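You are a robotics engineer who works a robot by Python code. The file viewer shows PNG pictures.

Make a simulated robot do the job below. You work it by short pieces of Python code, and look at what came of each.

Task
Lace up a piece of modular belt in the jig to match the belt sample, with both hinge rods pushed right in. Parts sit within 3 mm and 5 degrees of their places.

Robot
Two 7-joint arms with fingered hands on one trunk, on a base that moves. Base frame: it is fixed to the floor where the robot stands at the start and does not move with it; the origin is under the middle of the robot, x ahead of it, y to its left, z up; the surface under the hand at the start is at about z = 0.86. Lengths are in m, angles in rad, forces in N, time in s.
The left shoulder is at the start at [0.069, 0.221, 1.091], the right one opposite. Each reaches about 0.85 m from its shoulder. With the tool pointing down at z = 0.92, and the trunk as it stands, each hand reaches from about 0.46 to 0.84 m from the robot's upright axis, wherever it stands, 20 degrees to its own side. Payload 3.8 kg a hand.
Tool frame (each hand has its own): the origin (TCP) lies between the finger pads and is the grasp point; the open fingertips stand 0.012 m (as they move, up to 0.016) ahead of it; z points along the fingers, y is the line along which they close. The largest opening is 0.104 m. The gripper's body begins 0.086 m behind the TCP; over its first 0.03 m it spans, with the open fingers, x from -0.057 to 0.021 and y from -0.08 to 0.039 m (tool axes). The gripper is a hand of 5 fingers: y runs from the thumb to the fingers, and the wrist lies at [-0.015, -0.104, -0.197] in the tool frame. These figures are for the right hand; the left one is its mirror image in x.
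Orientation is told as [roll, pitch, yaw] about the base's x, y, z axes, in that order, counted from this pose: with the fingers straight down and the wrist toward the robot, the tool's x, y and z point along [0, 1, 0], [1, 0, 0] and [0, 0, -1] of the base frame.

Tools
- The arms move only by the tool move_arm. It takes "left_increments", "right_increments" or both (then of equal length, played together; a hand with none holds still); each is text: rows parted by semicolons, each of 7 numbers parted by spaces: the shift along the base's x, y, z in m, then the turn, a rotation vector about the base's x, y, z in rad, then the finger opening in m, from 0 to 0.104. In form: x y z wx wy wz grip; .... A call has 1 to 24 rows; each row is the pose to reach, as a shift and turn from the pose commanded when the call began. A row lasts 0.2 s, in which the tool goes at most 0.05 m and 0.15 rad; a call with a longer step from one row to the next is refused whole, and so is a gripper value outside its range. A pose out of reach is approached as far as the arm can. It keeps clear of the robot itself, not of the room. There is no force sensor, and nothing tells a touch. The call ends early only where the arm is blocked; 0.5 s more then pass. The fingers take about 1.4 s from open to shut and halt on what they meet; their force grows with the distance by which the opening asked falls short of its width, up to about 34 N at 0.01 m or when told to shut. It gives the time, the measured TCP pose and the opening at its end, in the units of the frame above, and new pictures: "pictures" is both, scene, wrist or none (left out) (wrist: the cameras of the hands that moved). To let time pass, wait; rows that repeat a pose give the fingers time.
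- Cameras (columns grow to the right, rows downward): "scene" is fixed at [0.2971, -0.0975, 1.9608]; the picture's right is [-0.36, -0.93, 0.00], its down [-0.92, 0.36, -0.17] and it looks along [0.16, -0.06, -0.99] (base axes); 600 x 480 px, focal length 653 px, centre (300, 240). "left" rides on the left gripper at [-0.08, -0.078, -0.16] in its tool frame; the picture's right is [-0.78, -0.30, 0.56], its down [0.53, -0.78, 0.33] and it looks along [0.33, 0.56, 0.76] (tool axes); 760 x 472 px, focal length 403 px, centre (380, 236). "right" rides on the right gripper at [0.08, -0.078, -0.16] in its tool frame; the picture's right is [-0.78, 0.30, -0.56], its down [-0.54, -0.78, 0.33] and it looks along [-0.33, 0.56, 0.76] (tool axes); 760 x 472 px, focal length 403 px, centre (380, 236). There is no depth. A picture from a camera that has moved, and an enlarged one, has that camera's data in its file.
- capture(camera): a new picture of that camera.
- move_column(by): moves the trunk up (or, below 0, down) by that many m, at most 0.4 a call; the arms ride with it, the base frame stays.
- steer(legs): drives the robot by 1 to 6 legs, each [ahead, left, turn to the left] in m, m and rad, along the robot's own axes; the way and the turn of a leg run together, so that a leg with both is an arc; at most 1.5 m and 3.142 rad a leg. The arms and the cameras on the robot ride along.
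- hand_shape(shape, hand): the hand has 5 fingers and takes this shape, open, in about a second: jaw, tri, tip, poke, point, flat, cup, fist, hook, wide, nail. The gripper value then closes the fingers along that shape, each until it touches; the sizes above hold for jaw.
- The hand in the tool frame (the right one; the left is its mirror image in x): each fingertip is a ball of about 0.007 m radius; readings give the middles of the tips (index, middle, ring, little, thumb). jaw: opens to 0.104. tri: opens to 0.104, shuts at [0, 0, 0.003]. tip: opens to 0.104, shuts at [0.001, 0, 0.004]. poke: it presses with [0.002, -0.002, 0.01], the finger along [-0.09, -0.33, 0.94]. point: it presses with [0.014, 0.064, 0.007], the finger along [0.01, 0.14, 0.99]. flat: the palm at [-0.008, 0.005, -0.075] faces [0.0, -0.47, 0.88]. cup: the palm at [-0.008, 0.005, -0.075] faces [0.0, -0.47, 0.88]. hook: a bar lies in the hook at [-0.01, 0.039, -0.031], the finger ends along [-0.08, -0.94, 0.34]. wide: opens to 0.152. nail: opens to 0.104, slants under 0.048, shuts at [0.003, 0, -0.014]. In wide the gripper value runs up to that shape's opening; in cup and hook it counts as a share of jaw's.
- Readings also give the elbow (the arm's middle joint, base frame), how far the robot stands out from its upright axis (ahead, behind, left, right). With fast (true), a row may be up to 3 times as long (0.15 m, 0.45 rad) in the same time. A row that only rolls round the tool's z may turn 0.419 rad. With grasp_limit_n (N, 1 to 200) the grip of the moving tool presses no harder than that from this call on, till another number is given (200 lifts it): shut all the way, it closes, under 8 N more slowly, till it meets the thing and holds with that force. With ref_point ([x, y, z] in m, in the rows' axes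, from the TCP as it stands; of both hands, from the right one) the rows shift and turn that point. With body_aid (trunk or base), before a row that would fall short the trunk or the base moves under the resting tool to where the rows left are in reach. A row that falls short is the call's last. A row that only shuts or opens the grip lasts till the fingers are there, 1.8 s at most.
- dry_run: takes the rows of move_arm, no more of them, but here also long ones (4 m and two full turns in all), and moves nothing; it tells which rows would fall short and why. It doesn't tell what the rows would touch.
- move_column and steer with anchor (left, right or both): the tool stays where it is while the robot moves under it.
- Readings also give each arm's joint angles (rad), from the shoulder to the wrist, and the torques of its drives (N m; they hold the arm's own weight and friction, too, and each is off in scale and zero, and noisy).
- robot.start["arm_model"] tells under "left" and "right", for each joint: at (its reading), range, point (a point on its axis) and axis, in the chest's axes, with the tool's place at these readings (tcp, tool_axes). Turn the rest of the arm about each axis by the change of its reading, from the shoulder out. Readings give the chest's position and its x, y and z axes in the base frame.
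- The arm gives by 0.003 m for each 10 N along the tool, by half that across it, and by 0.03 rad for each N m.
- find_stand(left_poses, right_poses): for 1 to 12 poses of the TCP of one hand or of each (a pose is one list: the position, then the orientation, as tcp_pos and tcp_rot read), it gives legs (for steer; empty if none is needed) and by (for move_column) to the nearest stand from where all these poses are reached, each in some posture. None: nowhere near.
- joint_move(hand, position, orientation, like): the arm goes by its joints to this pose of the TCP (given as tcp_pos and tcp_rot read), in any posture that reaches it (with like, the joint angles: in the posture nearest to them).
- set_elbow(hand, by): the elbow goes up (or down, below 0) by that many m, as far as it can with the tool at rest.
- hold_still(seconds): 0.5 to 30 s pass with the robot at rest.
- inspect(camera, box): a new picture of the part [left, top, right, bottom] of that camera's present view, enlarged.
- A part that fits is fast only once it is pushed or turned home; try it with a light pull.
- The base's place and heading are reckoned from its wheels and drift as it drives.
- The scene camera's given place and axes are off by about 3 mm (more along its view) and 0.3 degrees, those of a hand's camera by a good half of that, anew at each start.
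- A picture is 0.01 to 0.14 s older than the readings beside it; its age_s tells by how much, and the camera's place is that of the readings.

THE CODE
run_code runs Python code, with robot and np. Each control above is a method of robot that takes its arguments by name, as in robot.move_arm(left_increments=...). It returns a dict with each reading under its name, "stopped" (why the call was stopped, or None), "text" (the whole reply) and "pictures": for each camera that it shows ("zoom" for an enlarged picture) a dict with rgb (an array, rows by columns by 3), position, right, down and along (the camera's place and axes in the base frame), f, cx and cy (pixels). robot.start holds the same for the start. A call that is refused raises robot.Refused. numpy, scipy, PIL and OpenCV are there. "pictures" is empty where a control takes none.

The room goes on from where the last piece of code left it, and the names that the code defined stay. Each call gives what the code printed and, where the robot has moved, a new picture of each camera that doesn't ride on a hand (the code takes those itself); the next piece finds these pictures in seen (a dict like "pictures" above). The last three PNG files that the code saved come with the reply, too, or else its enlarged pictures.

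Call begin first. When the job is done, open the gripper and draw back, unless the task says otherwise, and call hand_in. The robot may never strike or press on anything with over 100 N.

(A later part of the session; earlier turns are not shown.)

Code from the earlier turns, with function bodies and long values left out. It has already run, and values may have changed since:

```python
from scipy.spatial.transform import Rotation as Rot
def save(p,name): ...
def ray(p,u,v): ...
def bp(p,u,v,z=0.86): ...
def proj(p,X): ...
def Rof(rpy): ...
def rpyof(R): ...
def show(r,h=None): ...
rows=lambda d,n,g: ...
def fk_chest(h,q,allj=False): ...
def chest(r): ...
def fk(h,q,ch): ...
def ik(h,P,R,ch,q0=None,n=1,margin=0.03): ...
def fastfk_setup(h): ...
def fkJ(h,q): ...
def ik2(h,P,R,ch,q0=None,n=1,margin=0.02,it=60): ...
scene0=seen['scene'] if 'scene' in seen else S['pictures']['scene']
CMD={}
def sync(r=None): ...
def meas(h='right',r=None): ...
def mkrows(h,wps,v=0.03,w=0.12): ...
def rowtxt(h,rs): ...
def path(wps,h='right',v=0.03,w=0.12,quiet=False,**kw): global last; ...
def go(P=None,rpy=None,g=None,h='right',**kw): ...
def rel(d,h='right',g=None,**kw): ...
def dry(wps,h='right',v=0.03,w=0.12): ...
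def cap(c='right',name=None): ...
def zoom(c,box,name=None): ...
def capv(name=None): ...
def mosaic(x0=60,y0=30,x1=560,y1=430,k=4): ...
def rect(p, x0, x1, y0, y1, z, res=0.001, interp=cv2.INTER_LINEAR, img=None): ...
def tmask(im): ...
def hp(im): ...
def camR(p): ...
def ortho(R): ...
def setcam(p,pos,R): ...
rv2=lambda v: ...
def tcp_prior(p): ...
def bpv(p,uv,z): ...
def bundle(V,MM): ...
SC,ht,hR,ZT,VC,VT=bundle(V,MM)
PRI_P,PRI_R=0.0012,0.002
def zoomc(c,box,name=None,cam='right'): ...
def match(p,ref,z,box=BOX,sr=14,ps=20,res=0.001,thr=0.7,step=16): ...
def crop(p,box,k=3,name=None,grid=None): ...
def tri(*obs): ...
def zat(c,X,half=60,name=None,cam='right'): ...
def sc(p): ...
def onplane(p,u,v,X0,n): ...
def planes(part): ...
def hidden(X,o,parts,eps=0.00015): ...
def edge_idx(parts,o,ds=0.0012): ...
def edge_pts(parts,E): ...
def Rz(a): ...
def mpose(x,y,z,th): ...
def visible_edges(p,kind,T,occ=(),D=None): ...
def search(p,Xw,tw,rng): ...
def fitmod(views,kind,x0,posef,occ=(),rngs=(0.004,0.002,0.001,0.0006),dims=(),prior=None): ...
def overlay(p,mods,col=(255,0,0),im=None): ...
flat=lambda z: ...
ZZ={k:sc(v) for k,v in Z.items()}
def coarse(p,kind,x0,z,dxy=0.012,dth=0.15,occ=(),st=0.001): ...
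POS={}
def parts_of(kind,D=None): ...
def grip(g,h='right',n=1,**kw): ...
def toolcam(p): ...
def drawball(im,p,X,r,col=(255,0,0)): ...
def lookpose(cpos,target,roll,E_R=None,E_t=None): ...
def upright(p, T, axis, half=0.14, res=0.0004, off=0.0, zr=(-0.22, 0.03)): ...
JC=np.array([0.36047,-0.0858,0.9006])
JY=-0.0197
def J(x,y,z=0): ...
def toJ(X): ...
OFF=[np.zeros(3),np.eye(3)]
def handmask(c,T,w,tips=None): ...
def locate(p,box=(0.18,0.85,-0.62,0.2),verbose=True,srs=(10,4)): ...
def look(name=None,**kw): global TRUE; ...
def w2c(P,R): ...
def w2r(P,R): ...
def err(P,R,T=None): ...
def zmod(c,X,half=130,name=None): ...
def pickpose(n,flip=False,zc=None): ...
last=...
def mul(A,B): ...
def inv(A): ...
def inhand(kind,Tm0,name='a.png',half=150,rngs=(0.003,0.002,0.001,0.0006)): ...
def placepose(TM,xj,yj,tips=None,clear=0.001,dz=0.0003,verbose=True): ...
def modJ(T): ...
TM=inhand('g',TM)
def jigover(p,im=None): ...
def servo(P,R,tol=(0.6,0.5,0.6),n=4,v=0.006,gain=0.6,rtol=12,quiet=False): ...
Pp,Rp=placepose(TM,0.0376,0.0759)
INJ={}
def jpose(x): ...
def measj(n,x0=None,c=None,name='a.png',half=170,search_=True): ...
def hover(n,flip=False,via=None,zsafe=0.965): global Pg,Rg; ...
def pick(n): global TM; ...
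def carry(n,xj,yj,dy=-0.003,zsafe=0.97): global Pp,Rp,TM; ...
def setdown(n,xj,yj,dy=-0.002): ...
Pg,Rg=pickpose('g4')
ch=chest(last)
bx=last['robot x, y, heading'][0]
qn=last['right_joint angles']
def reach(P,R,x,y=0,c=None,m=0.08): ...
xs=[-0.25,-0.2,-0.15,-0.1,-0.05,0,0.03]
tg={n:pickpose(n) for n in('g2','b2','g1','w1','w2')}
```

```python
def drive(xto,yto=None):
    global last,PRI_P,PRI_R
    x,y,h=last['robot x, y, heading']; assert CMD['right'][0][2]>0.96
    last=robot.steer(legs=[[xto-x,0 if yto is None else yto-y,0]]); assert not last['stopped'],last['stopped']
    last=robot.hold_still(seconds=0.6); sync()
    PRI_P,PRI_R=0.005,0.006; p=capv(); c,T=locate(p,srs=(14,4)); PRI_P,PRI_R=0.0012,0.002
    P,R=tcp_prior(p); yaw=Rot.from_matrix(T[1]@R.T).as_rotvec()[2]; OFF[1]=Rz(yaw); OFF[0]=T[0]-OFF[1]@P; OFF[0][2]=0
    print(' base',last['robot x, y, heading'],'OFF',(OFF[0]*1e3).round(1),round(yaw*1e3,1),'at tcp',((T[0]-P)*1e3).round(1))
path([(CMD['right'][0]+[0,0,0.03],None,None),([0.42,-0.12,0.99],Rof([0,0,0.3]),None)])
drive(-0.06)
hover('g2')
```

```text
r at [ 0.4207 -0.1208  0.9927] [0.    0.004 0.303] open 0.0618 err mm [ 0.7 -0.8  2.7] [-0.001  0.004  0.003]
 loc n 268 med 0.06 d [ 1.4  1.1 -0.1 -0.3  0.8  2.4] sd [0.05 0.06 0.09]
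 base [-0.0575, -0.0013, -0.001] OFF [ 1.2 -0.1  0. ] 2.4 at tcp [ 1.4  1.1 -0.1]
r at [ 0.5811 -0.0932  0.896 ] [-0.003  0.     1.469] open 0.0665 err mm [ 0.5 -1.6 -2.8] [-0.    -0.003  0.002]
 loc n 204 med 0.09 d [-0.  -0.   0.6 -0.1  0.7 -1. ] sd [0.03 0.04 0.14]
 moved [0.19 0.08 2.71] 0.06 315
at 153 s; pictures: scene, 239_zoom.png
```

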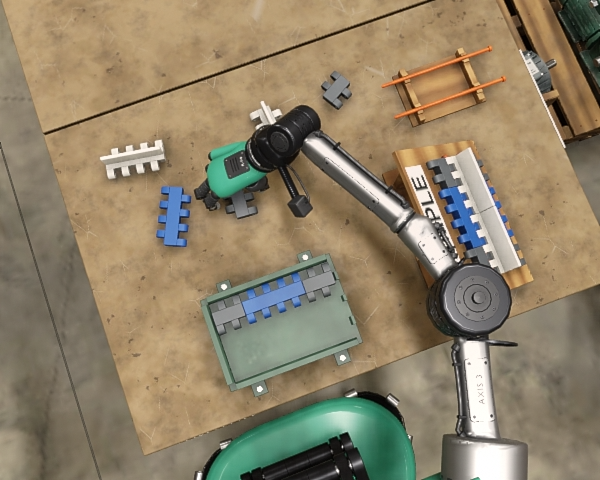

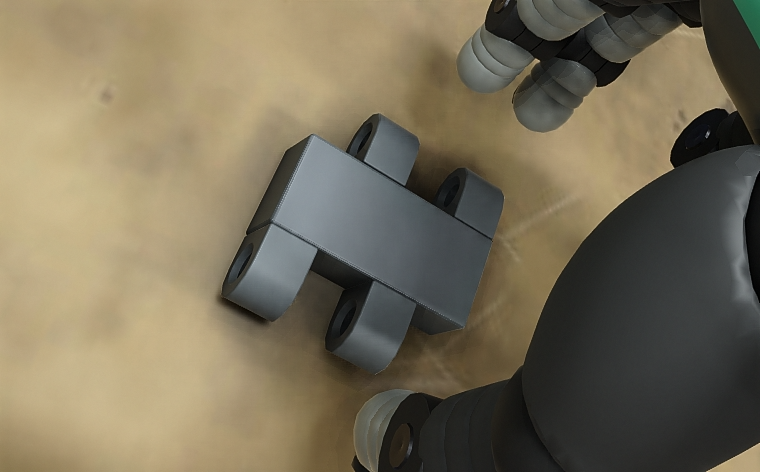

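```python
def armpts(r=None):
    r=r or last; c=chest(r); pt=fkJ('right',np.array(r['right_joint angles']))[3]; return pt@c[1].T+c[0]
print(last['right_elbow']); print(armpts().round(3))
```

```text
[0.2835, -0.326, 1.0884]
[[ 0.007 -0.153  1.094]
 [ 0.007 -0.222  1.094]
 [ 0.085 -0.261  1.093]
 [ 0.281 -0.325  1.089]
 [ 0.388 -0.303  1.09 ]
 [ 0.585 -0.198  1.094]
 [ 0.588 -0.165  1.05 ]]
at 153 s; pictures: none, as the robot has not moved
```

```python
last=robot.set_elbow(hand='right',by=0.05); print(last['right_elbow'],last['right_tcp_pos'],CMD['right'][0]); look(); print(err(Pg,Rg))
pick('g2'); print(last['right_elbow'])
```

```text
[0.2815, -0.3161, 1.1365] [0.581, -0.092, 0.8979] [ 0.5805663  -0.09155271  0.89882438]
 loc n 200 med 0.11 d [ 0.1 -0.5 -0.3 -0.6  2.  -1. ] sd [0.03 0.04 0.15]
(array([ 0.59, -0.25, 24.14]), array([-1.3, -2.3, -2.1]))
 servo 0 err [-0.29 -0.02  0.23] [ 0.  -1.1 -2.4]
r at [ 0.5786 -0.0918  0.9038] [-0.004 -0.001  1.47 ] open 0.0454 err mm [-1.4 -0.5 -0.9] [-0.001 -0.006  0.   ]
 inhand d [-0.7 -1.8 -0.1  2.1  3.   6.8] res 0.06 266 pos [ 5.6 -3.3 14.8]
0.0454 [[9.2, 28.1, 4.4], [-9.1, 28.4, 3.8], [-0.3, -34.7, 3.0]]
[0.2794, -0.3241, 1.13]
at 158 s; pictures: scene, a.png
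```

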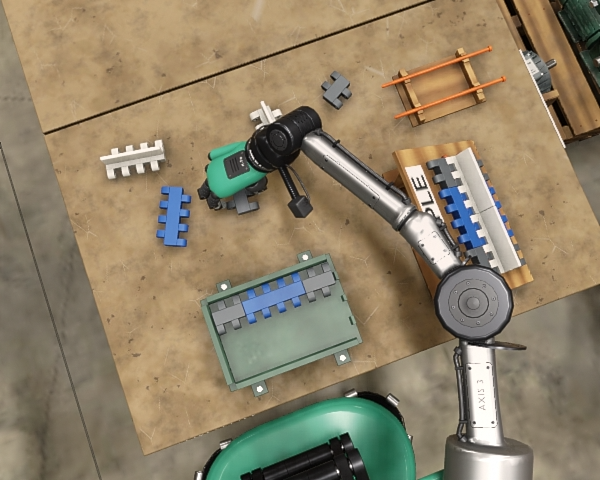

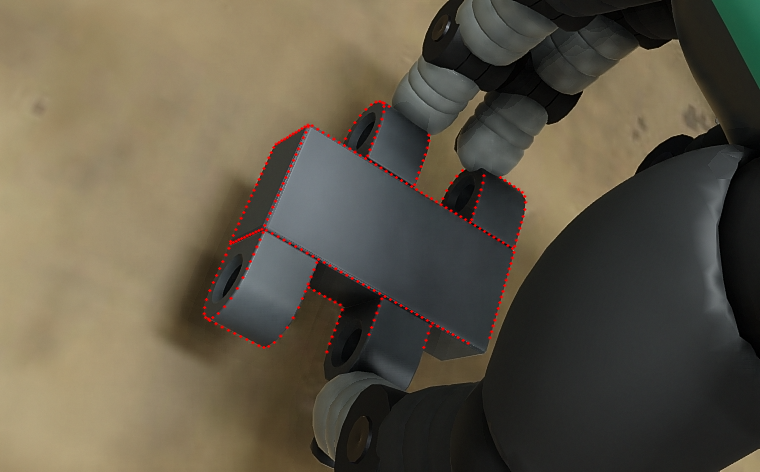

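```python
def setdown(n,xj,yj,dy=-0.002):
    s=np.sign(xj)
    c=servo(Pp+[-s*0.001,dy,0.017],Rp,n=2,tol=(1,0.8,1.5)); 
    c=servo(Pp+[-s*0.001,dy*0.6,0.004],Rp,n=1)
    c=servo(Pp,Rp,n=6,tol=(0.6,0.4,0.7)); mj=modJ(mul(c['true'],TM)); print(' module',mj)
    assert abs(mj[0][1]-yj*1e3)<1.0
    grip(0.060,n=1); P0=CMD['right'][0].copy(); sh=np.array([TM[0][1]*0.7,0,0])
    path([(P0+sh+[0,0,0.002],None,None),(P0+sh+[0,0,0.03],None,None)],v=0.008); measj(n,[s*0.0381,yj,0],half=170 if n[0]=='g' else 220)
path([(CMD['right'][0]+[0,0,0.08],None,None),([0.52,-0.08,0.99],Rof([0,0,0.3]),None)],v=0.02,w=0.1)
drive(-0.16)
carry('g2',-0.0380,0.0762); print(last['right_joint angles'],last['right_elbow'])
```

```text
r at [ 0.5204 -0.0798  0.9896] [ 0.001 -0.002  0.301] open 0.0454 err mm [ 0.4  0.2 -0.4] [ 0.002 -0.002  0.001]
 loc n 257 med 0.05 d [-1.   0.2  0.9 -0.2  1.4  0.3] sd [0.07 0.08 0.11]
 base [-0.1606, 0.0013, -0.002] OFF [ 0.1 -0.   0. ] 2.7 at tcp [0.3 1.1 0.9]
r at [ 0.3277 -0.0174  0.9442] [-0.005  0.139 -0.032] open 0.0454 err mm [-0.5  1.   2.4] [-0.001  0.002 -0.003]
 loc n 213 med 0.06 d [-0.7  0.1 -0.2  1.1  0.5 -0.6] sd [0.06 0.05 0.17]
 inhand d [ 0.1 -0.2 -0.1 -0.8 -0.2 -0.6] res 0.07 263 pos [ 5.8 -3.5 14.7]
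 tilt 0.14 tips in jig [[-6.1, 79.5, 8.8], [-5.8, 61.2, 9.4], [-67.5, 70.4, 18.9]]
 module (array([-39.28,  73.94,  29.38]), array([  0.9, 138.2,  -4. ]))
[2.489, 0.391, -2.136, 1.941, 1.588, -1.068, 1.511] [0.1249, -0.312, 1.2705]
at 166 s; pictures: scene, a.png
```

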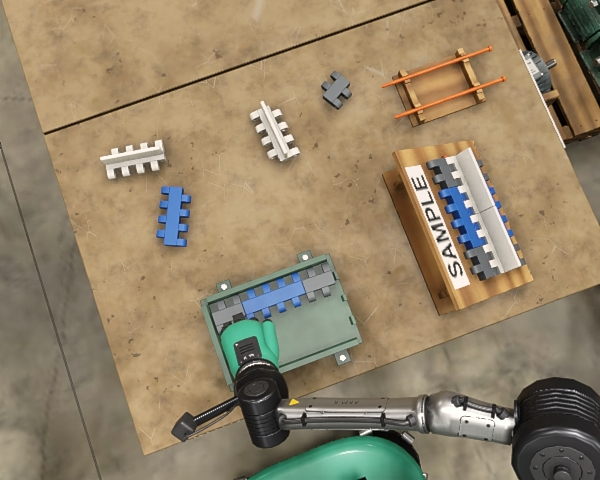

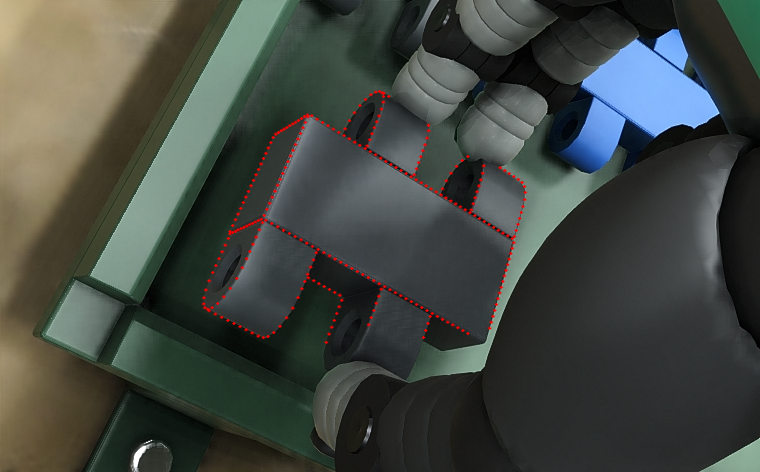

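```python
setdown('g2',-0.0380,0.0762)
```

```text
servo 0 err [ 0.21  0.26 -1.1 ] [ 0.9 -1.4  5.5]
 servo 0 err [ 0.41 -0.44 -0.7 ] [ 1.2 -2.3 -3.8]
 servo 0 err [-0.06  0.39 -0.53] [ 1.3 -2.1 -3.4]
 module (array([-38.86,  76.63,   2.49]), array([  1.5, 137.9,  -3.3]))
r at [ 0.3256 -0.0159  0.9464] [-0.008  0.144 -0.023] open 0.0602 err mm [-0.1  0.1 -0.8] [-0.001  0.002  0.004]
 in jig g2 [-38.82  76.88  -5.12] res 0.1 257
at 172 s; pictures: scene, a.png
```

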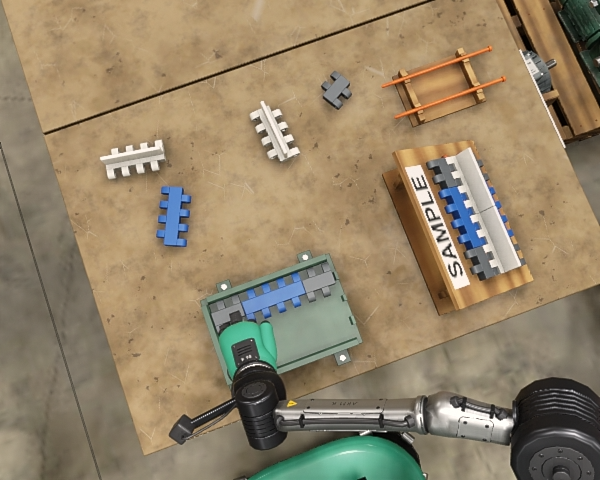

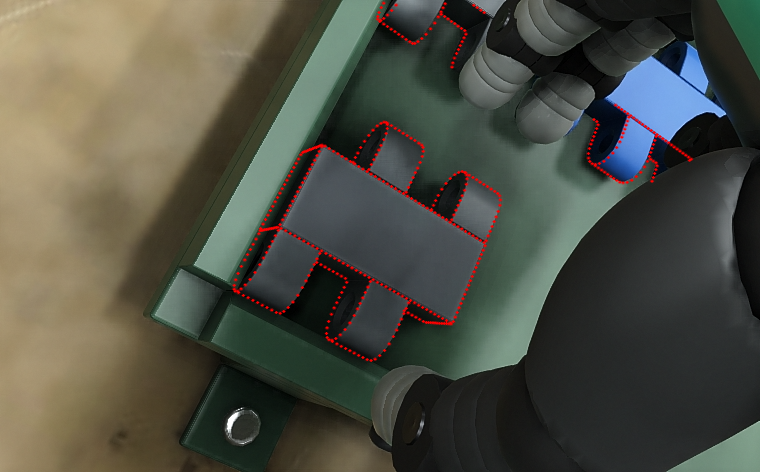

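```python
path([(CMD['right'][0]+[0,0,0.03],None,None),([0.45,-0.04,0.99],Rof([0,0,0.4]),None)],v=0.025,w=0.1)
drive(-0.05)
hover('b2'); print(last['right_elbow']); pick('b2')
```

```text
r at [ 0.4507 -0.0386  0.989 ] [-0.001  0.005  0.396] open 0.0602 err mm [ 0.7  1.4 -1. ] [-0.003  0.004 -0.004]
 loc n 265 med 0.07 d [1.7 1.1 0.2 0.4 0.6 1.9] sd [0.06 0.06 0.08]
 base [-0.0558, 0.002, -0.006] OFF [ 1.7 -0.1  0. ] 4.7 at tcp [1.9 2.5 0.2]
r at [0.5993 0.0185 0.8981] [0.003 0.002 1.122] open 0.0653 err mm [ 0.3  0.7 -0.7] [-0.001  0.004 -0.003]
 loc n 136 med 0.1 d [-0.3 -1.2  0.6 -1.6  0.7 -0.1] sd [0.04 0.05 0.21]
 moved [ 0.27 -0.    0.24] 0.06 471
[0.3015, -0.2757, 1.118]
 servo 1 err [0.27 0.52 0.43] [-0.1  0.1  1.1]
r at [0.5991 0.0172 0.9051] [0.    0.001 1.128] open 0.0468 err mm [ 0.1 -0.7  0.8] [-0.003  0.004  0.001]
 inhand d [ 0.5  0.1 -0.1  6.3  0.4  3.7] res 0.08 375 pos [ 6.9 -1.4 14.8]
0.0468 [[8.7, 29.3, 4.2], [-9.2, 30.0, 4.0], [-0.5, -32.0, 3.1]]
at 185 s; pictures: scene, a.png
```

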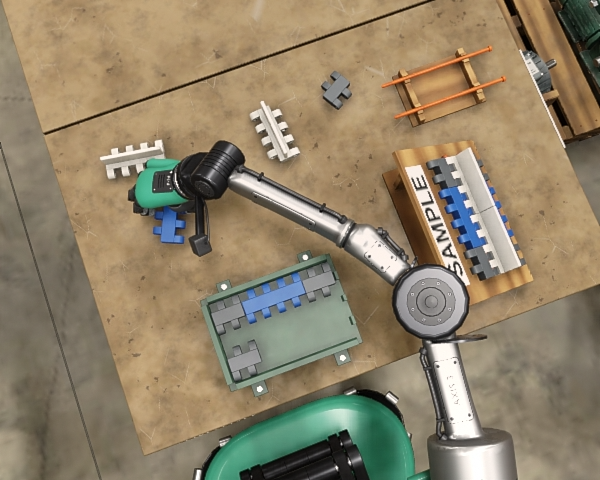

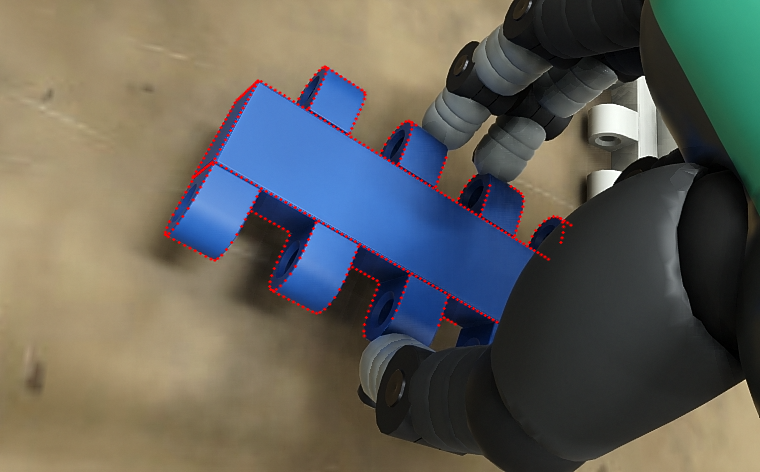

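```python
path([(CMD['right'][0]+[0,0,0.08],None,None),([0.52,-0.06,0.99],Rof([0,0,0.2]),None)],v=0.02,w=0.1)
drive(-0.16)
carry('b2',-0.0378,0.0); print(last['right_joint angles'],last['right_elbow']); setdown('b2',-0.0378,0.0)
```

```text
r at [ 0.5209 -0.0598  0.9911] [0.002 0.001 0.202] open 0.0468 err mm [0.9 0.2 1.1] [0.002 0.001 0.002]
 loc n 258 med 0.05 d [-2.3  1.6  0.5 -0.4  1.3 -0.1] sd [0.06 0.08 0.12]
 base [-0.1583, -0.0005, -0.01] OFF [-0.6  1.6  0. ] 4.5 at tcp [-0.3  3.5  0.5]
r at [ 0.3261 -0.0964  0.9421] [ 0.001  0.139 -0.026] open 0.046 err mm [0.7 1.6 0.1] [ 0.002 -0.002  0.002]
 loc n 145 med 0.06 d [ 0.  -0.7  0.2  0.1  0.9 -0.5] sd [0.08 0.09 0.16]
 inhand d [ -0.4  -0.    0.6  -4.2 -31.   -5.6] res 0.08 379 pos [ 6.5 -1.4 15.4]
 tilt 0.13 tips in jig [[-6.0, 1.1, 9.6], [-6.0, -16.0, 9.5], [-67.3, -7.4, 18.8]]
 module (array([-37.26,  -2.54,  26.86]), array([-30.3, 138.2,  -2.2]))
[2.505, 0.67, -2.175, 2.089, 1.496, -1.093, 1.398] [0.0996, -0.3843, 1.2496]
 servo 0 err [-0.48  0.01 -0.14] [-0.1  6.3 -0.1]
 servo 0 err [-0.34 -0.37 -0.46] [-3.6 -2.4 -0. ]
 servo 1 err [ 0.16  0.38 -0.1 ] [ 4.4 -4.6 -0.1]
 module (array([-38.38,   0.45,   2.75]), array([  4.5, 125.5,   0.2]))
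r at [ 0.3236 -0.0956  0.9488] [ 0.03   0.137 -0.022] open 0.0613 err mm [-0.2  0.4  0.3] [-0.001  0.005  0.002]
 in jig b2 [-38.6    0.38   0.86] res 0.09 433
at 199 s; pictures: scene, a.png
```

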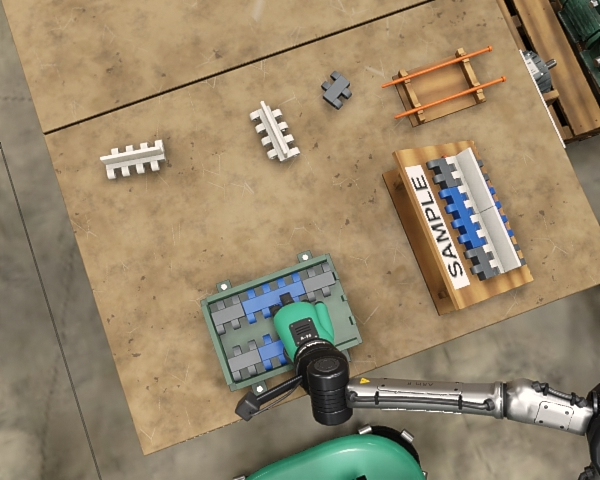

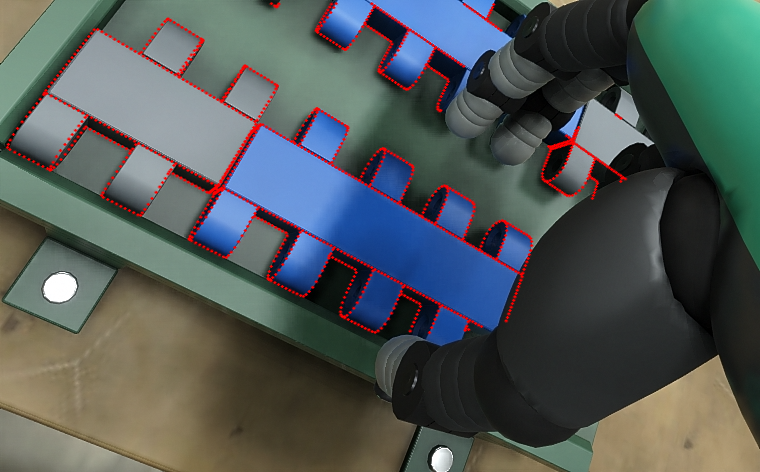

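```python
path([(CMD['right'][0]+[0,0,0.03],None,None),([0.50,-0.16,1.0],Rof([0,0,0.3]),None)],v=0.025,w=0.1)
drive(0.0)
Pg,Rg=pickpose('g1'); go(*w2r(Pg+[0,0,0.11],Rg),0.066,v=0.025); print(last['right_elbow']); print(armpts().round(3))
cR=look('r.png')
```

```text
r at [ 0.5009 -0.1573  1.0009] [0.    0.005 0.296] open 0.0613 err mm [0.9 2.7 0.9] [-0.001  0.005 -0.004]
 loc n 219 med 0.07 d [ 2.8  0.5 -0.6  0.2 -0.3  2.7] sd [0.14 0.08 0.17]
 base [-0.0014, -0.003, -0.01] OFF [1.8 0.2 0. ] 7.3 at tcp [ 2.9  5.  -0.6]
r at [ 0.701  -0.3304  0.9825] [-0.002  0.001  0.491] open 0.067 err mm [-3.2  0.7 -1.3] [-0.002 -0.     0.002]
[0.2879, -0.4037, 1.1611]
[[ 0.066 -0.154  1.1  ]
 [ 0.065 -0.223  1.1  ]
 [ 0.125 -0.284  1.119]
 [ 0.288 -0.405  1.16 ]
 [ 0.395 -0.42   1.171]
 [ 0.616 -0.393  1.181]
 [ 0.645 -0.377  1.137]]
 loc n 235 med 0.14 d [-0.  -0.8  0.1 -0.7  0.3 -0.2] sd [0.11 0.08 0.15]
at 207 s; pictures: scene, r.png
```

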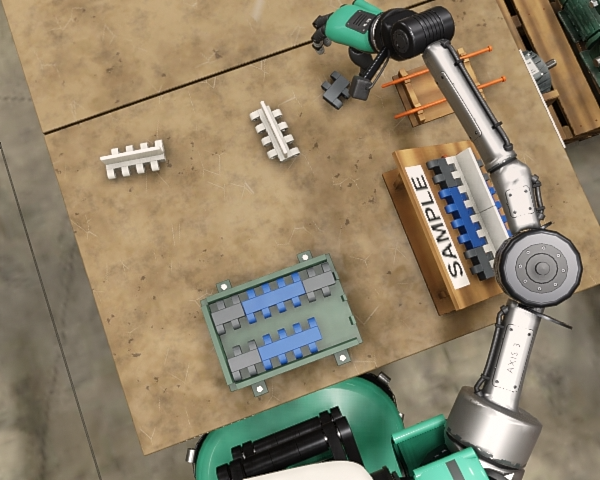

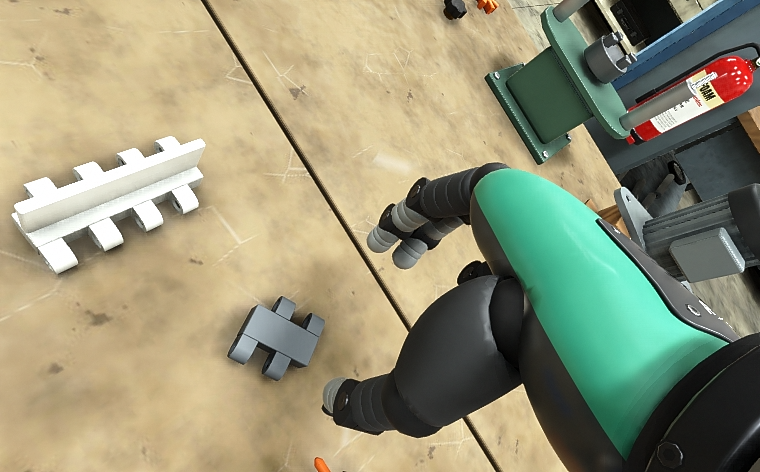

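```python
hover('g1'); print(armpts()[3:6].round(3)); assert armpts()[3:5,2].min()>1.085
pick('g1')
```

```text
r at [ 0.7037 -0.3326  0.8984] [-0.001 -0.001  0.489] open 0.067 err mm [-0.5 -1.5 -0.4] [-0.    -0.001  0.   ]
 loc n 97 med 0.17 d [-0.3 -0.1 -0.4 -0.5 -2.8  1. ] sd [0.07 0.07 0.24]
 moved [ 0.11 -0.09 -3.72] 0.07 308
[[ 0.29  -0.41   1.123]
 [ 0.398 -0.424  1.119]
 [ 0.618 -0.394  1.097]]
 servo 0 err [ 0.37 -0.3   0.43] [-2.4 -3.   4.2]
r at [ 0.7055 -0.3314  0.9031] [-0.001 -0.001  0.489] open 0.0452 err mm [ 0.6 -1.4 -1.5] [-0.001 -0.004  0.005]
 inhand d [ 0.3 -0.3  0.2 10.   1.  -5.5] res 0.07 271 pos [ 6.7 -1.8 15.1]
0.0452 [[8.9, 29.0, 4.2], [-9.1, 28.6, 3.9], [0.4, -33.7, 2.6]]
at 213 s; pictures: scene, a.png
```

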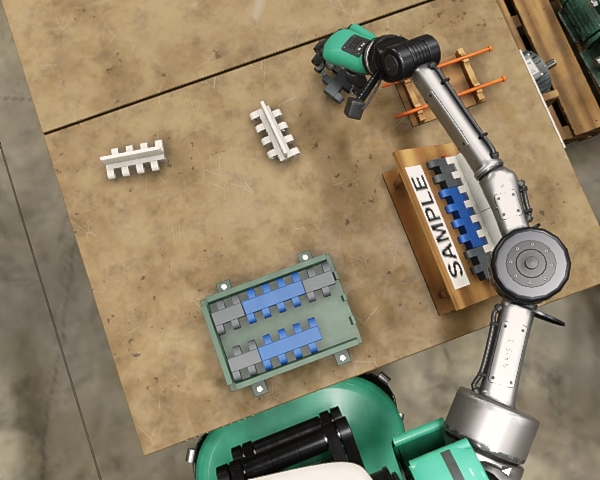

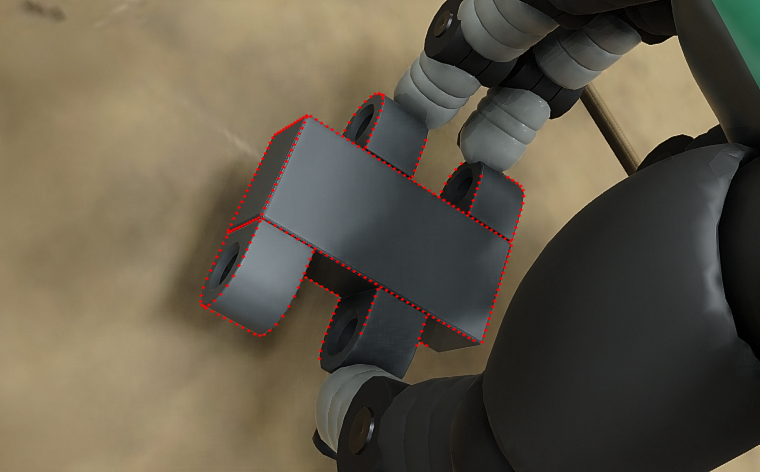

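```python
path([(CMD['right'][0]+[0,0,0.09],None,None),([0.63,-0.18,1.0],Rof([0,0,0.2]),None),([0.52,-0.14,1.0],Rof([0,0,0.1]),None)],v=0.02,w=0.1)
drive(-0.165)
carry('g1',-0.0378,-0.0761); print(last['right_joint angles'],last['right_elbow']); setdown('g1',-0.0378,-0.0761,dy=-0.0012)
```

```text
r at [ 0.5195 -0.1405  1.0003] [ 0.001 -0.004  0.105] open 0.0453 err mm [-0.5 -0.5  0.3] [ 0.001 -0.004  0.005]
 loc n 164 med 0.05 d [-3.4  1.2 -0.2  0.3  1.2 -0.5] sd [0.11 0.18 0.21]
 base [-0.1607, 0.001, -0.011] OFF [-1.6  1.6  0. ] 6.8 at tcp [-0.7  4.  -0.2]
r at [ 0.3219 -0.175   0.9422] [-0.001  0.137 -0.019] open 0.0461 err mm [-2.7 -0.4  0.1] [-0.001  0.002  0.002]
 loc n 96 med 0.05 d [ 0.  -0.4  0.9  1.5  1.6  0.9] sd [0.16 0.14 0.38]
 inhand d [  0.3  -0.1  -0.3  -5.7 -22.1 -31.1] res 0.06 262 pos [ 7.  -2.  14.8]
 tilt 0.135 tips in jig [[-6.5, -73.3, 9.2], [-7.3, -90.9, 10.2], [-68.1, -84.3, 19.0]]
 module (array([-39.99, -79.48,  28.28]), array([-23.8, 134.5, -26.5]))
[2.457, 0.979, -2.14, 2.159, 1.412, -1.173, 1.192] [0.0544, -0.4547, 1.2016]
 servo 0 err [ 0.8   0.17 -1.39] [-4.   0.4 -8.5]
 servo 0 err [-0.11 -1.06  0.02] [ 3.9 -1.3  0.8]
 servo 2 err [-0.12 -0.33 -0.09] [-4.1  1.1  0.2]
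 module (array([-38.75, -76.49,   2.82]), array([ -4.2, 136.1,  -0.1]))
r at [ 0.3237 -0.1726  0.9474] [0.022 0.139 0.011] open 0.0609 err mm [-0.5 -1.4 -0.9] [-0.004  0.002 -0.003]
 in jig g1 [-38.43 -76.62   1.63] res 0.08 278
at 227 s; pictures: scene, a.png
```

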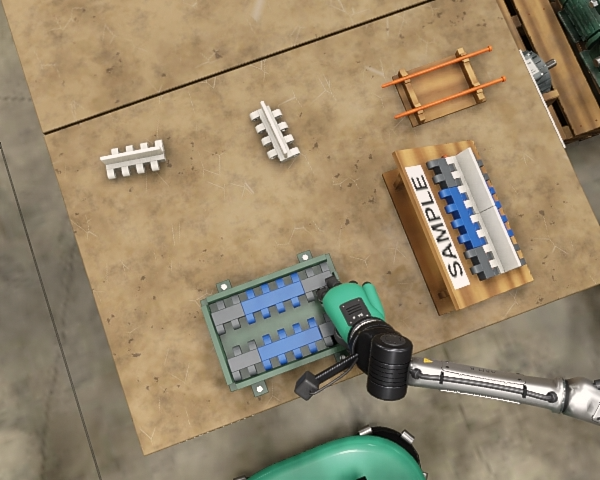

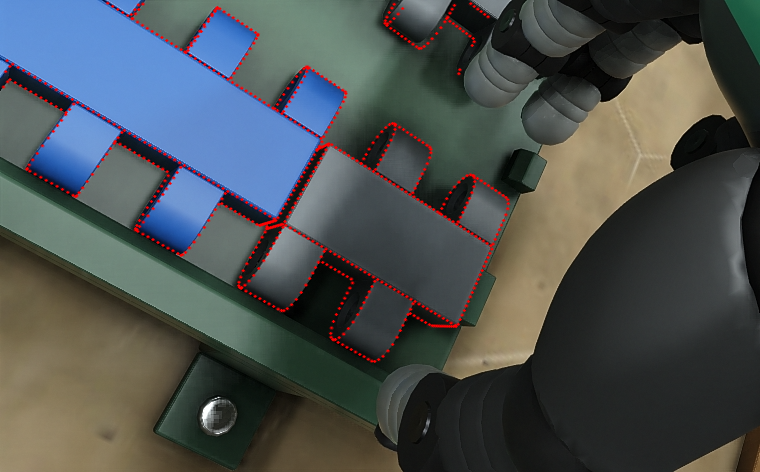

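```python
Rn=Rof([0,-0.2,JY]); th=np.array([0,-0.0375,0.003])   # thumb ball at opening 0.060
def thumb_at(x,y,z): return J(x,y,z)-Rn@th
Pn=thumb_at(0.001,-0.0824,0.0105)
print('finger ball',(toJ(Pn+Rn@[0.009,0.037,0.004])*1e3).round(1))
path([(*w2r(Pn+[0,0,0.035],Rn),None),(*w2r(Pn+[0,0,0.018],Rn),None)],v=0.015,w=0.08); look()
c=servo(Pn,Rn,n=2,tol=(1,1,0.8)); print(np.array(last['right_fingertips'])[4])
z=zmod(c,J(0.03,-0.076,0.007),150,'a.png')
```

```text
finger ball [ 74.2 -73.4  24.3]
r at [ 0.3951 -0.1736  0.9397] [ 0.003 -0.198 -0.025] open 0.0609 err mm [-1.3 -0.4  0.2] [0.003 0.002 0.002]
 loc n 134 med 0.04 d [ 1.2 -0.3 -0.3 -1.6 -1.1  0.4] sd [0.11 0.11 0.19]
 servo 0 err [ 0.21 -0.54 -0.16] [1.9 0.8 1.8]
[ 0.0002 -0.0379  0.0032]
at 230 s; pictures: scene, a.png
```

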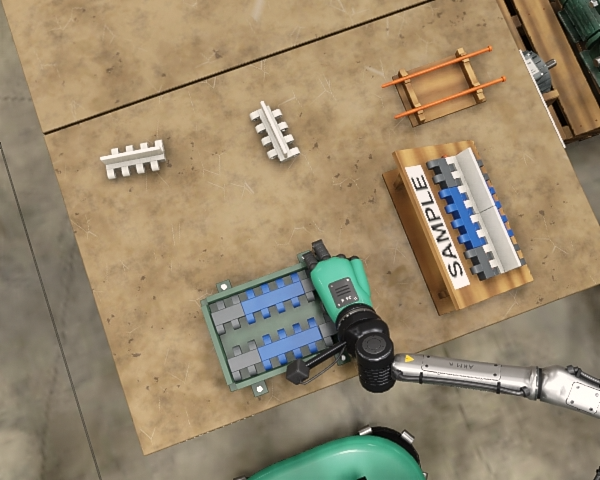

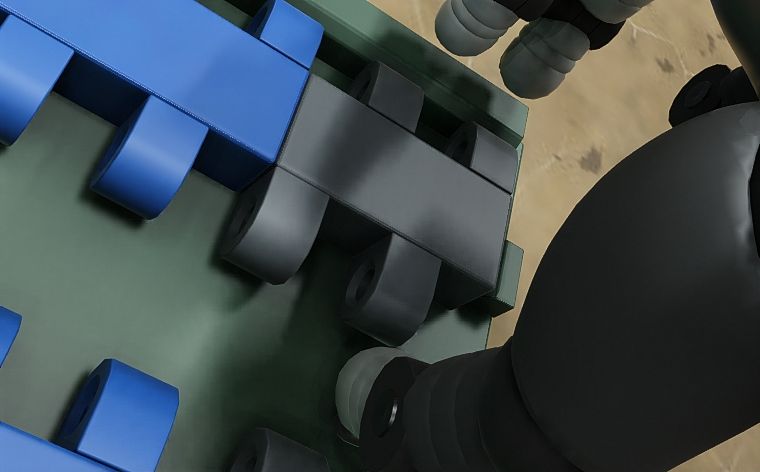

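```python
go(*w2c(thumb_at(0.0053,-0.0824,0.0105),Rn),v=0.002); c=look(); print('thumb',(toJ(c['true'][0]+c['true'][1]@th)*1e3).round(2))
P0=CMD['right'][0].copy(); path([(P0+[-0.003,0,0],None,None),(P0+[-0.003,0,0.03],None,None)],v=0.006)
measj('g4');
path([(CMD['right'][0]+[0,0,0.04],None,None),([0.55,-0.12,1.0],Rof([0,0,0.9]),None)],v=0.025,w=0.1)
def scene_jig(name='b.png',extra=()):
    u,v=proj(setcam(scene0,SC['position'],camR(SC)),JC); z=sc(zoom('scene',[u-90,v-72,u+90,v+72]))
    out={}
    for n in INJ:
        occ=[(k[0],jpose(v)) for k,v in INJ.items() if k!=n]; x,e,k=fitmod([z],n[0],INJ[n],jpose,occ=occ,rngs=(0.001,0.0006)); out[n]=x; print(n,'scene',(x*1e3).round(2),round(e,2),'wrist',(INJ[n]*1e3).round(2))
    save(crop(z,[0,0,600,480],2),name); return out
scene_jig();
```

```text
r at [ 0.3989 -0.1725  0.9211] [ 0.001 -0.2   -0.031] open 0.0609 err mm [-1.4 -0.4 -0.4] [ 0.004  0.002 -0.   ]
 loc n 132 med 0.06 d [ 0.3 -0.3  0.1  0.3 -0.  -1. ] sd [0.12 0.1  0.19]
thumb [  4.23 -81.41  10.04]
r at [ 0.3959 -0.1739  0.9526] [ 0.001 -0.2   -0.031] open 0.0609 err mm [-1.4 -1.8  1.1] [ 0.004  0.002 -0.   ]
 in jig g4 [ 38.23 -74.15  -0.81] res 0.08 240
r at [ 0.5491 -0.1202  1.0005] [0.003 0.001 0.899] open 0.0609 err mm [-0.9 -0.2  0.5] [ 0.001  0.003 -0.001]
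g3 scene [38.31 77.07 -0.71] 0.12 wrist [37.99 76.67 -6.17]
b1 scene [38.36  0.77  4.45] 0.22 wrist [38.28 -0.16 -0.58]
g4 scene [ 38.34 -74.28   2.49] 0.17 wrist [ 38.23 -74.15  -0.81]
g2 scene [-38.91  76.55  -4.78] 0.08 wrist [-38.82  76.88  -5.12]
b2 scene [-38.76   0.61   3.18] 0.09 wrist [-38.6    0.38   0.86]
g1 scene [-38.42 -76.62   2.4 ] 0.13 wrist [-38.43 -76.62   1.63]
at 236 s; pictures: scene, a.png, b.png
```

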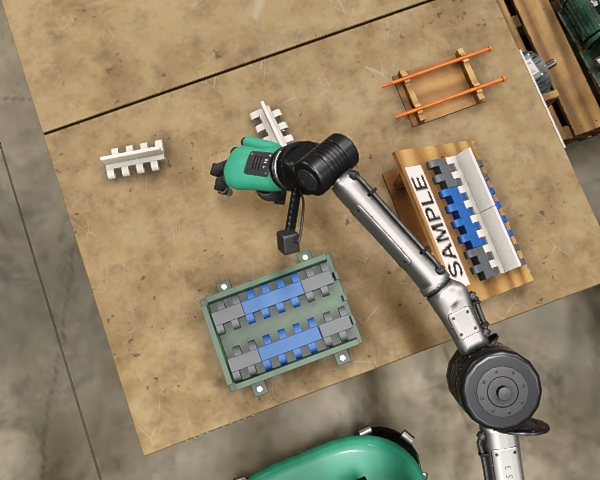

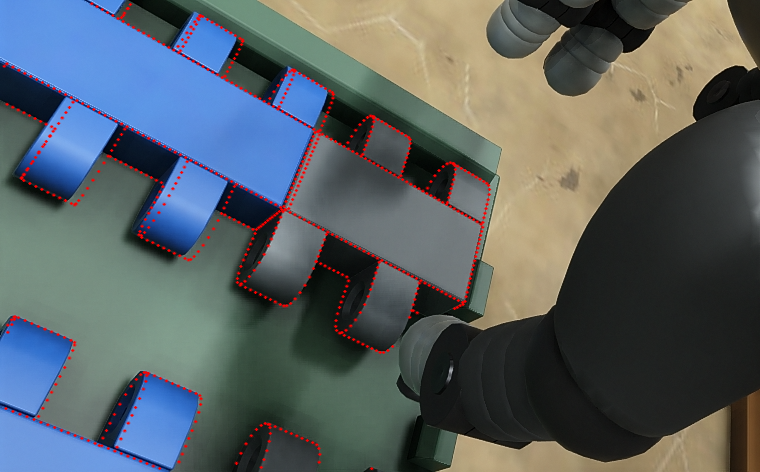

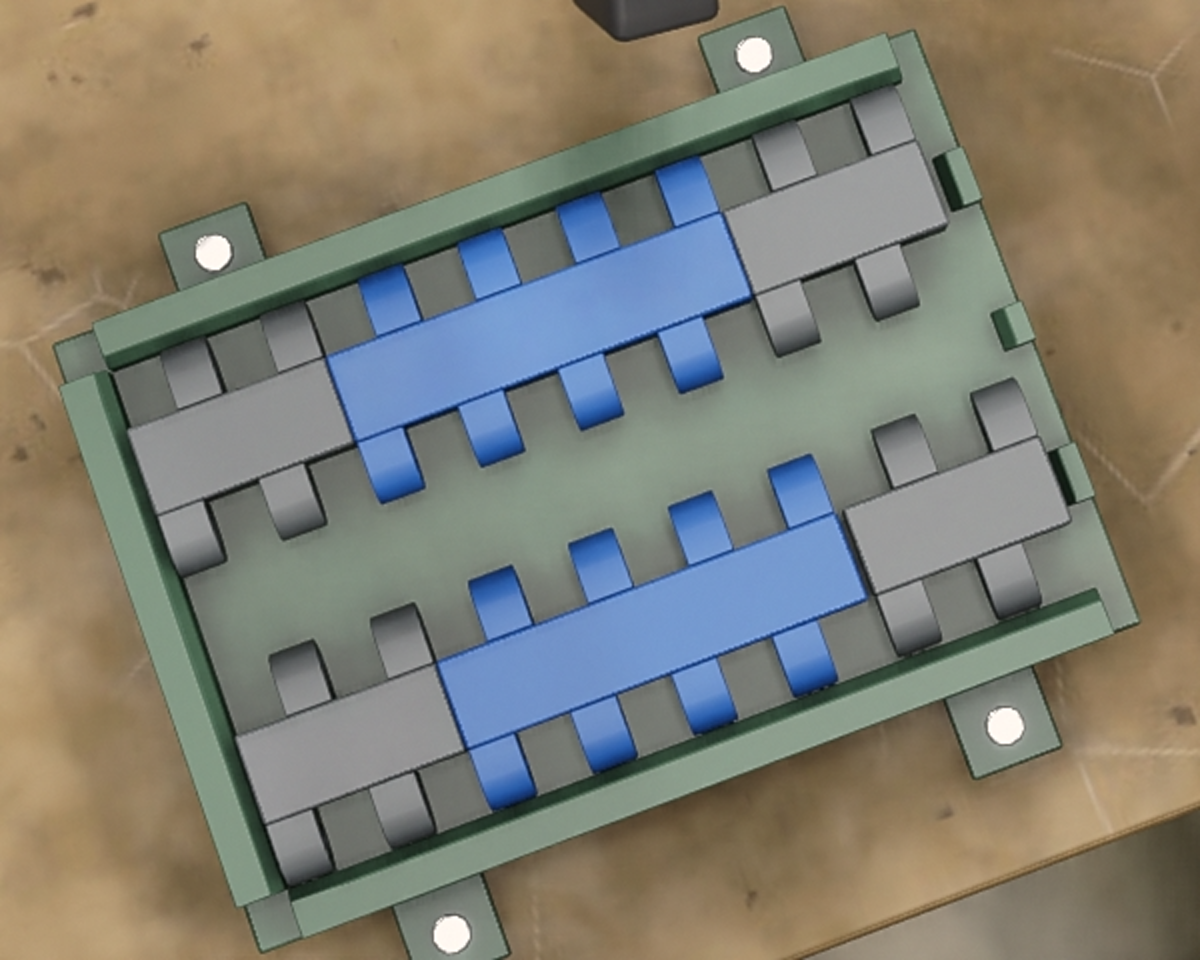

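```python
INJ['b1']=np.array([0.03836,0.00095,0.002]); INJ['g3']=np.array([0.0383,0.07705,-0.001])
Rn=Rof([0,0,JY]); ix=np.array([0.0088,0.0372,0.0038])
def index_at(x,y,z): return J(x,y,z)-Rn@ix
Pn=index_at(-0.0384,-0.112,0.0138)
path([(*w2r(Pn+[0.02,0.03,0.07],Rn),None),(*w2r(Pn+[0,0,0.018],Rn),None)],v=0.025,w=0.1); look()
c=servo(Pn,Rn,n=3,tol=(1,1,0.6)); print(np.array(last['right_fingertips'])[0],last['right_elbow'])
z=zmod(c,J(-0.038,-0.09,0.007),150,'a.png'); save(c,'r.png')
```

```text
r at [ 0.2797 -0.2087  0.9392] [ 0.005  0.    -0.03 ] open 0.0609 err mm [-3.  -0.1  3. ] [ 0.005 -0.    -0.004]
 loc n 47 med 0.07 d [ 2.1 -0.6 -1.8  0.3 -0.8 -0.7] sd [0.14 0.21 0.55]
 servo 1 err [ 0.43 -0.31 -0.54] [-2.1 -0.1 -2.8]
[0.0092 0.0369 0.0031] [0.0019, -0.4954, 1.1492]
at 241 s; pictures: scene, a.png, r.png
```

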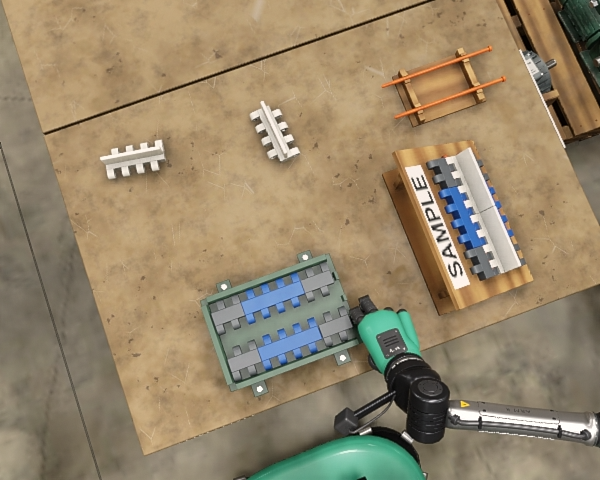

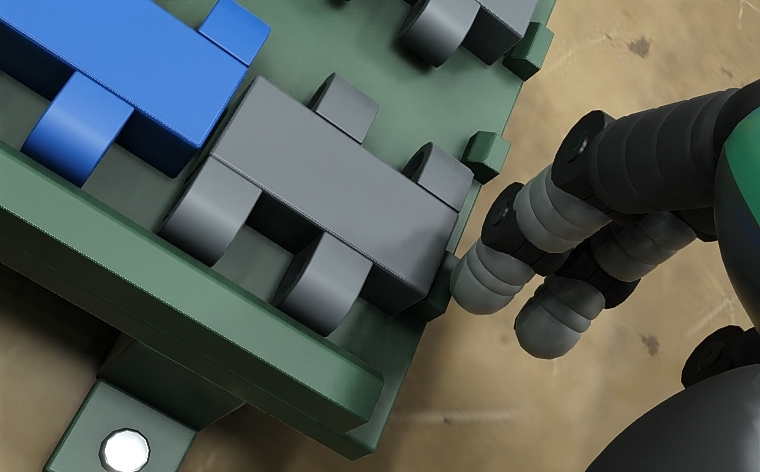

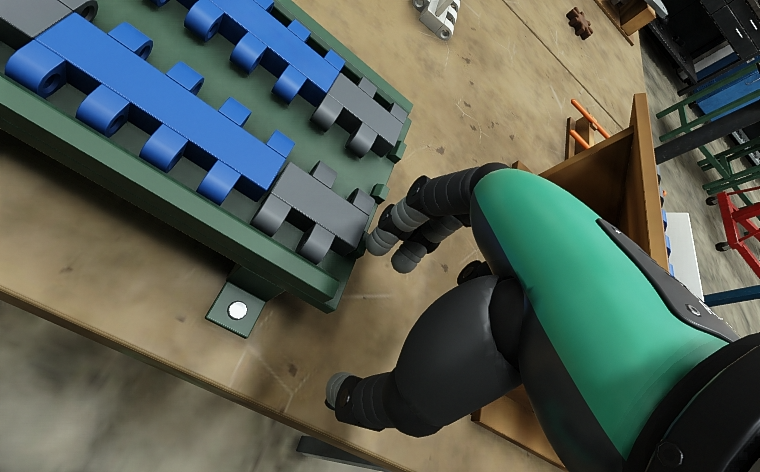

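```python
for i in range(8):
    rel([0,0.0035 if i==0 else 0.0008,0.0003 if i==0 else 0],v=0.002,quiet=True); c=look(verbose=False)
    print('ball',(toJ(c['true'][0]+c['true'][1]@ix)*1e3).round(2)); x=measj('g1',c=c,half=150)
    if x[1]>-0.0753: break
P0=CMD['right'][0].copy(); path([(P0+[0,-0.004,0.002],None,None),(P0+[0,-0.004,0.06],None,None)],v=0.015)
path([([0.55,-0.12,1.0],Rof([0,0,0.9]),None)],v=0.025,w=0.1)
out=scene_jig()
```

```text
ball [ -38.1  -109.25   13.87]
 in jig g1 [-37.99 -76.8   -0.06] res 0.1 277
ball [ -37.82 -108.1    13.85]
 in jig g1 [-37.45 -76.07  -3.22] res 0.09 276
ball [ -37.4  -107.41   13.98]
 in jig g1 [-37.23 -75.16  -0.28] res 0.11 258
r at [ 0.2816 -0.2088  0.978 ] [-0.004  0.002 -0.03 ] open 0.0608 err mm [-1.  -2.   0.7] [-0.     0.004 -0.004]
r at [ 0.5488 -0.1211  0.9997] [0.003 0.006 0.899] open 0.0608 err mm [-1.2 -1.1 -0.3] [-0.003  0.006 -0.001]
g3 scene [38.37 77.09  0.29] 0.1 wrist [38.3  77.05 -1.  ]
b1 scene [38.48  1.3   0.12] 0.17 wrist [38.36  0.95  2.  ]
g4 scene [ 38.34 -74.27   2.16] 0.17 wrist [ 38.23 -74.15  -0.81]
g2 scene [-38.91  76.57  -4.08] 0.07 wrist [-38.82  76.88  -5.12]
b2 scene [-38.78   0.64   1.82] 0.07 wrist [-38.6    0.38   0.86]
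g1 scene [-37.42 -75.08   5.62] 0.15 wrist [-37.23 -75.16  -0.28]
at 248 s; pictures: scene, a.png, b.png
```

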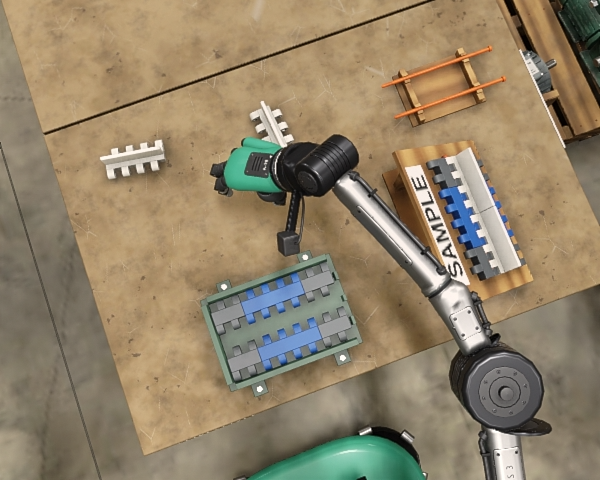

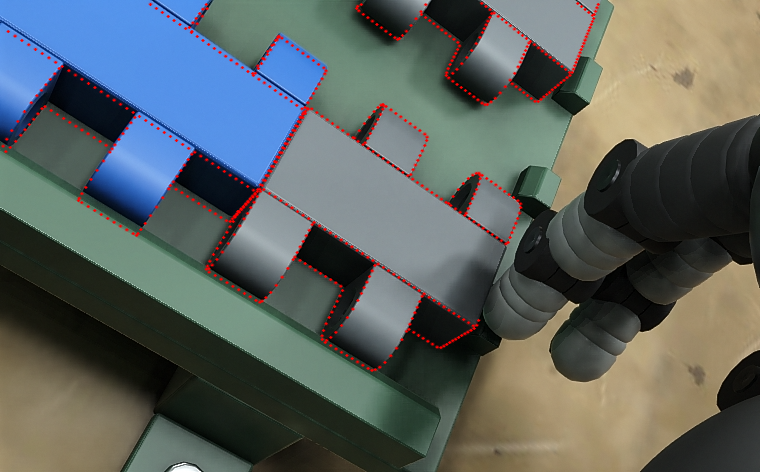

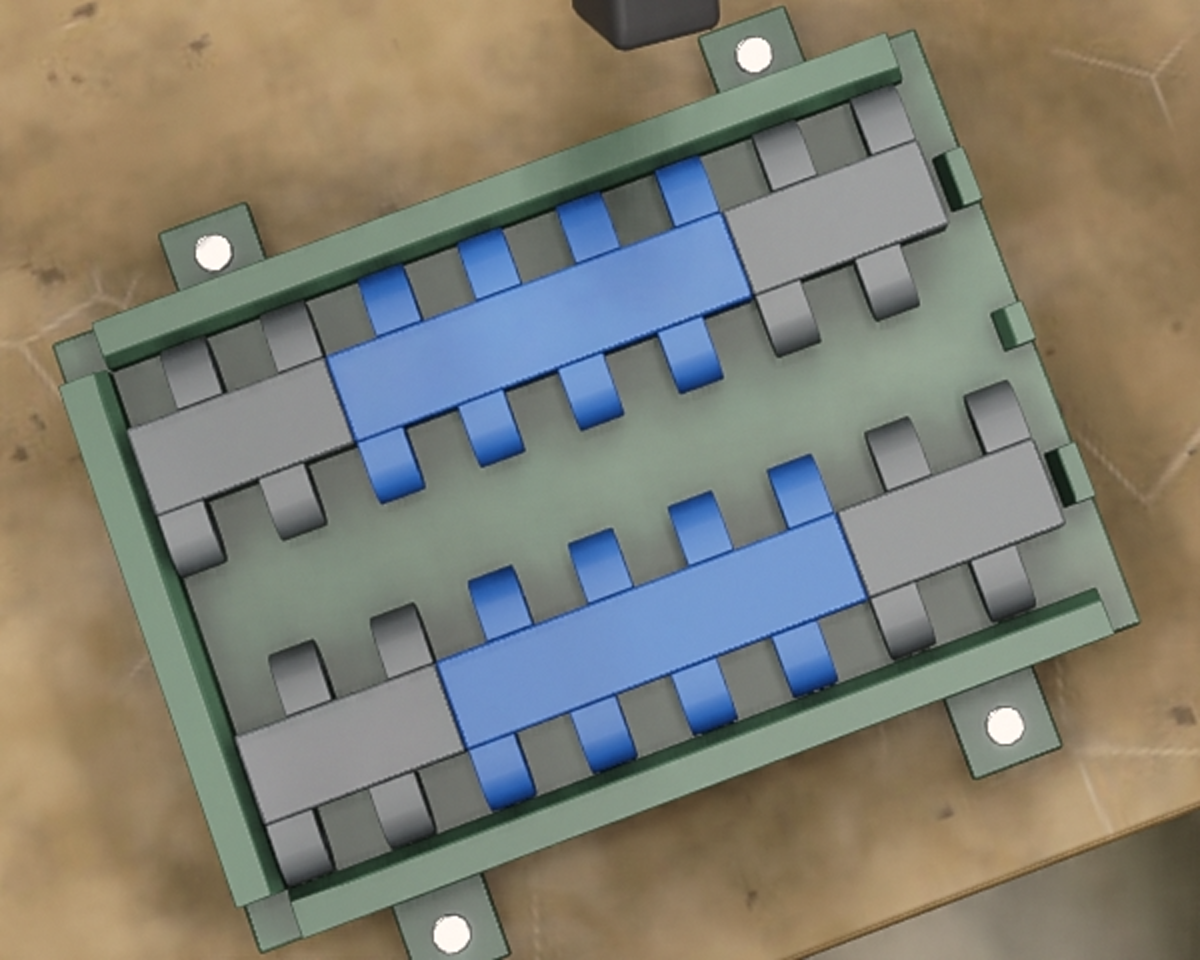

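```python
for n in out: INJ[n]=out[n]
def pickpose_w(n,flip=False):
    x,y,th=POS[n]; yaw=(th)%np.pi-np.pi/2
    if flip: yaw+=np.pi if yaw<0 else -np.pi
    return np.array([x,y,ZT+0.0147+0.017+0.0036]),Rof([0,0,yaw])
def hover_w(n,flip=False):
    global Pg,Rg
    Pg,Rg=pickpose_w(n,flip); Pr,Rr=w2r(Pg,Rg)
    wps=[([Pr[0],Pr[1],0.98],Rr,0.03),(Pr+[0,0,0.03],None,None)]; dry(wps+[(Pr,None,None)])
    path(wps,v=0.025,w=0.1)
    c=look(); z=zmod(c,[*POS[n][:2],0.88],200); x,e,k=fitmod([z],'w',POS[n],flat(ZT),rngs=(0.002,0.001,0.0006)); print(' moved',((x-POS[n])*1e3).round(2),round(e,2),k)
    save(overlay(z,[('w',flat(ZT)(x))]),'a.png')
    POS[n]=x; Pg,Rg=pickpose_w(n,flip); return z
go([0.52,-0.05,1.0],[0,0,0.0],v=0.025,w=0.1)
drive(0.0)
z=hover_w('w1'); print(last['right_elbow'])
print(fitmod([z,ZZ['w1']],'w',POS['w1'],flat(ZT),dims=('fh','ft'),rngs=(0.002,0.001,0.0006)))
```

```text
r at [ 0.5204 -0.0506  0.9998] [0.002 0.    0.   ] open 0.0608 err mm [ 0.4 -0.6 -0.2] [0.002 0.    0.   ]
 loc n 165 med 0.09 d [ 3.4  1.6 -0.4 -0.2  0.2  0.2] sd [0.17 0.13 0.14]
 base [-0.0026, -0.0006, -0.014] OFF [1.8 3.  0. ] 7.0 at tcp [ 2.2  7.8 -0.4]
every row is in reach
right fingertips at the last pose, as now bent (base frame): [[0.751, 0.046, 0.892], [0.748, 0.029, 0.892], [0.702, 0.021, 0.951], [0.698, 0.011, 0.958], [0.676, 0.052, 0.893]]
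r at [0.7125 0.0462 0.9254] [-0.002  0.003 -0.183] open 0.0299 err mm [-0.7  3.1  0.2] [-0.001  0.003  0.   ]
 loc n 74 med 0.15 d [ 0.2 -0.2  0.  -0.3 -0.5  0.6] sd [0.11 0.11 0.22]
 moved [ 0.01  0.19 -1.02] 0.12 486
[0.3449, -0.1449, 1.1226]
(array([0.71486796, 0.05134517, 1.3929506 , 0.02871654, 0.00576549]), 0.12101982944754329, 1154)
at 255 s; pictures: scene, a.png
```

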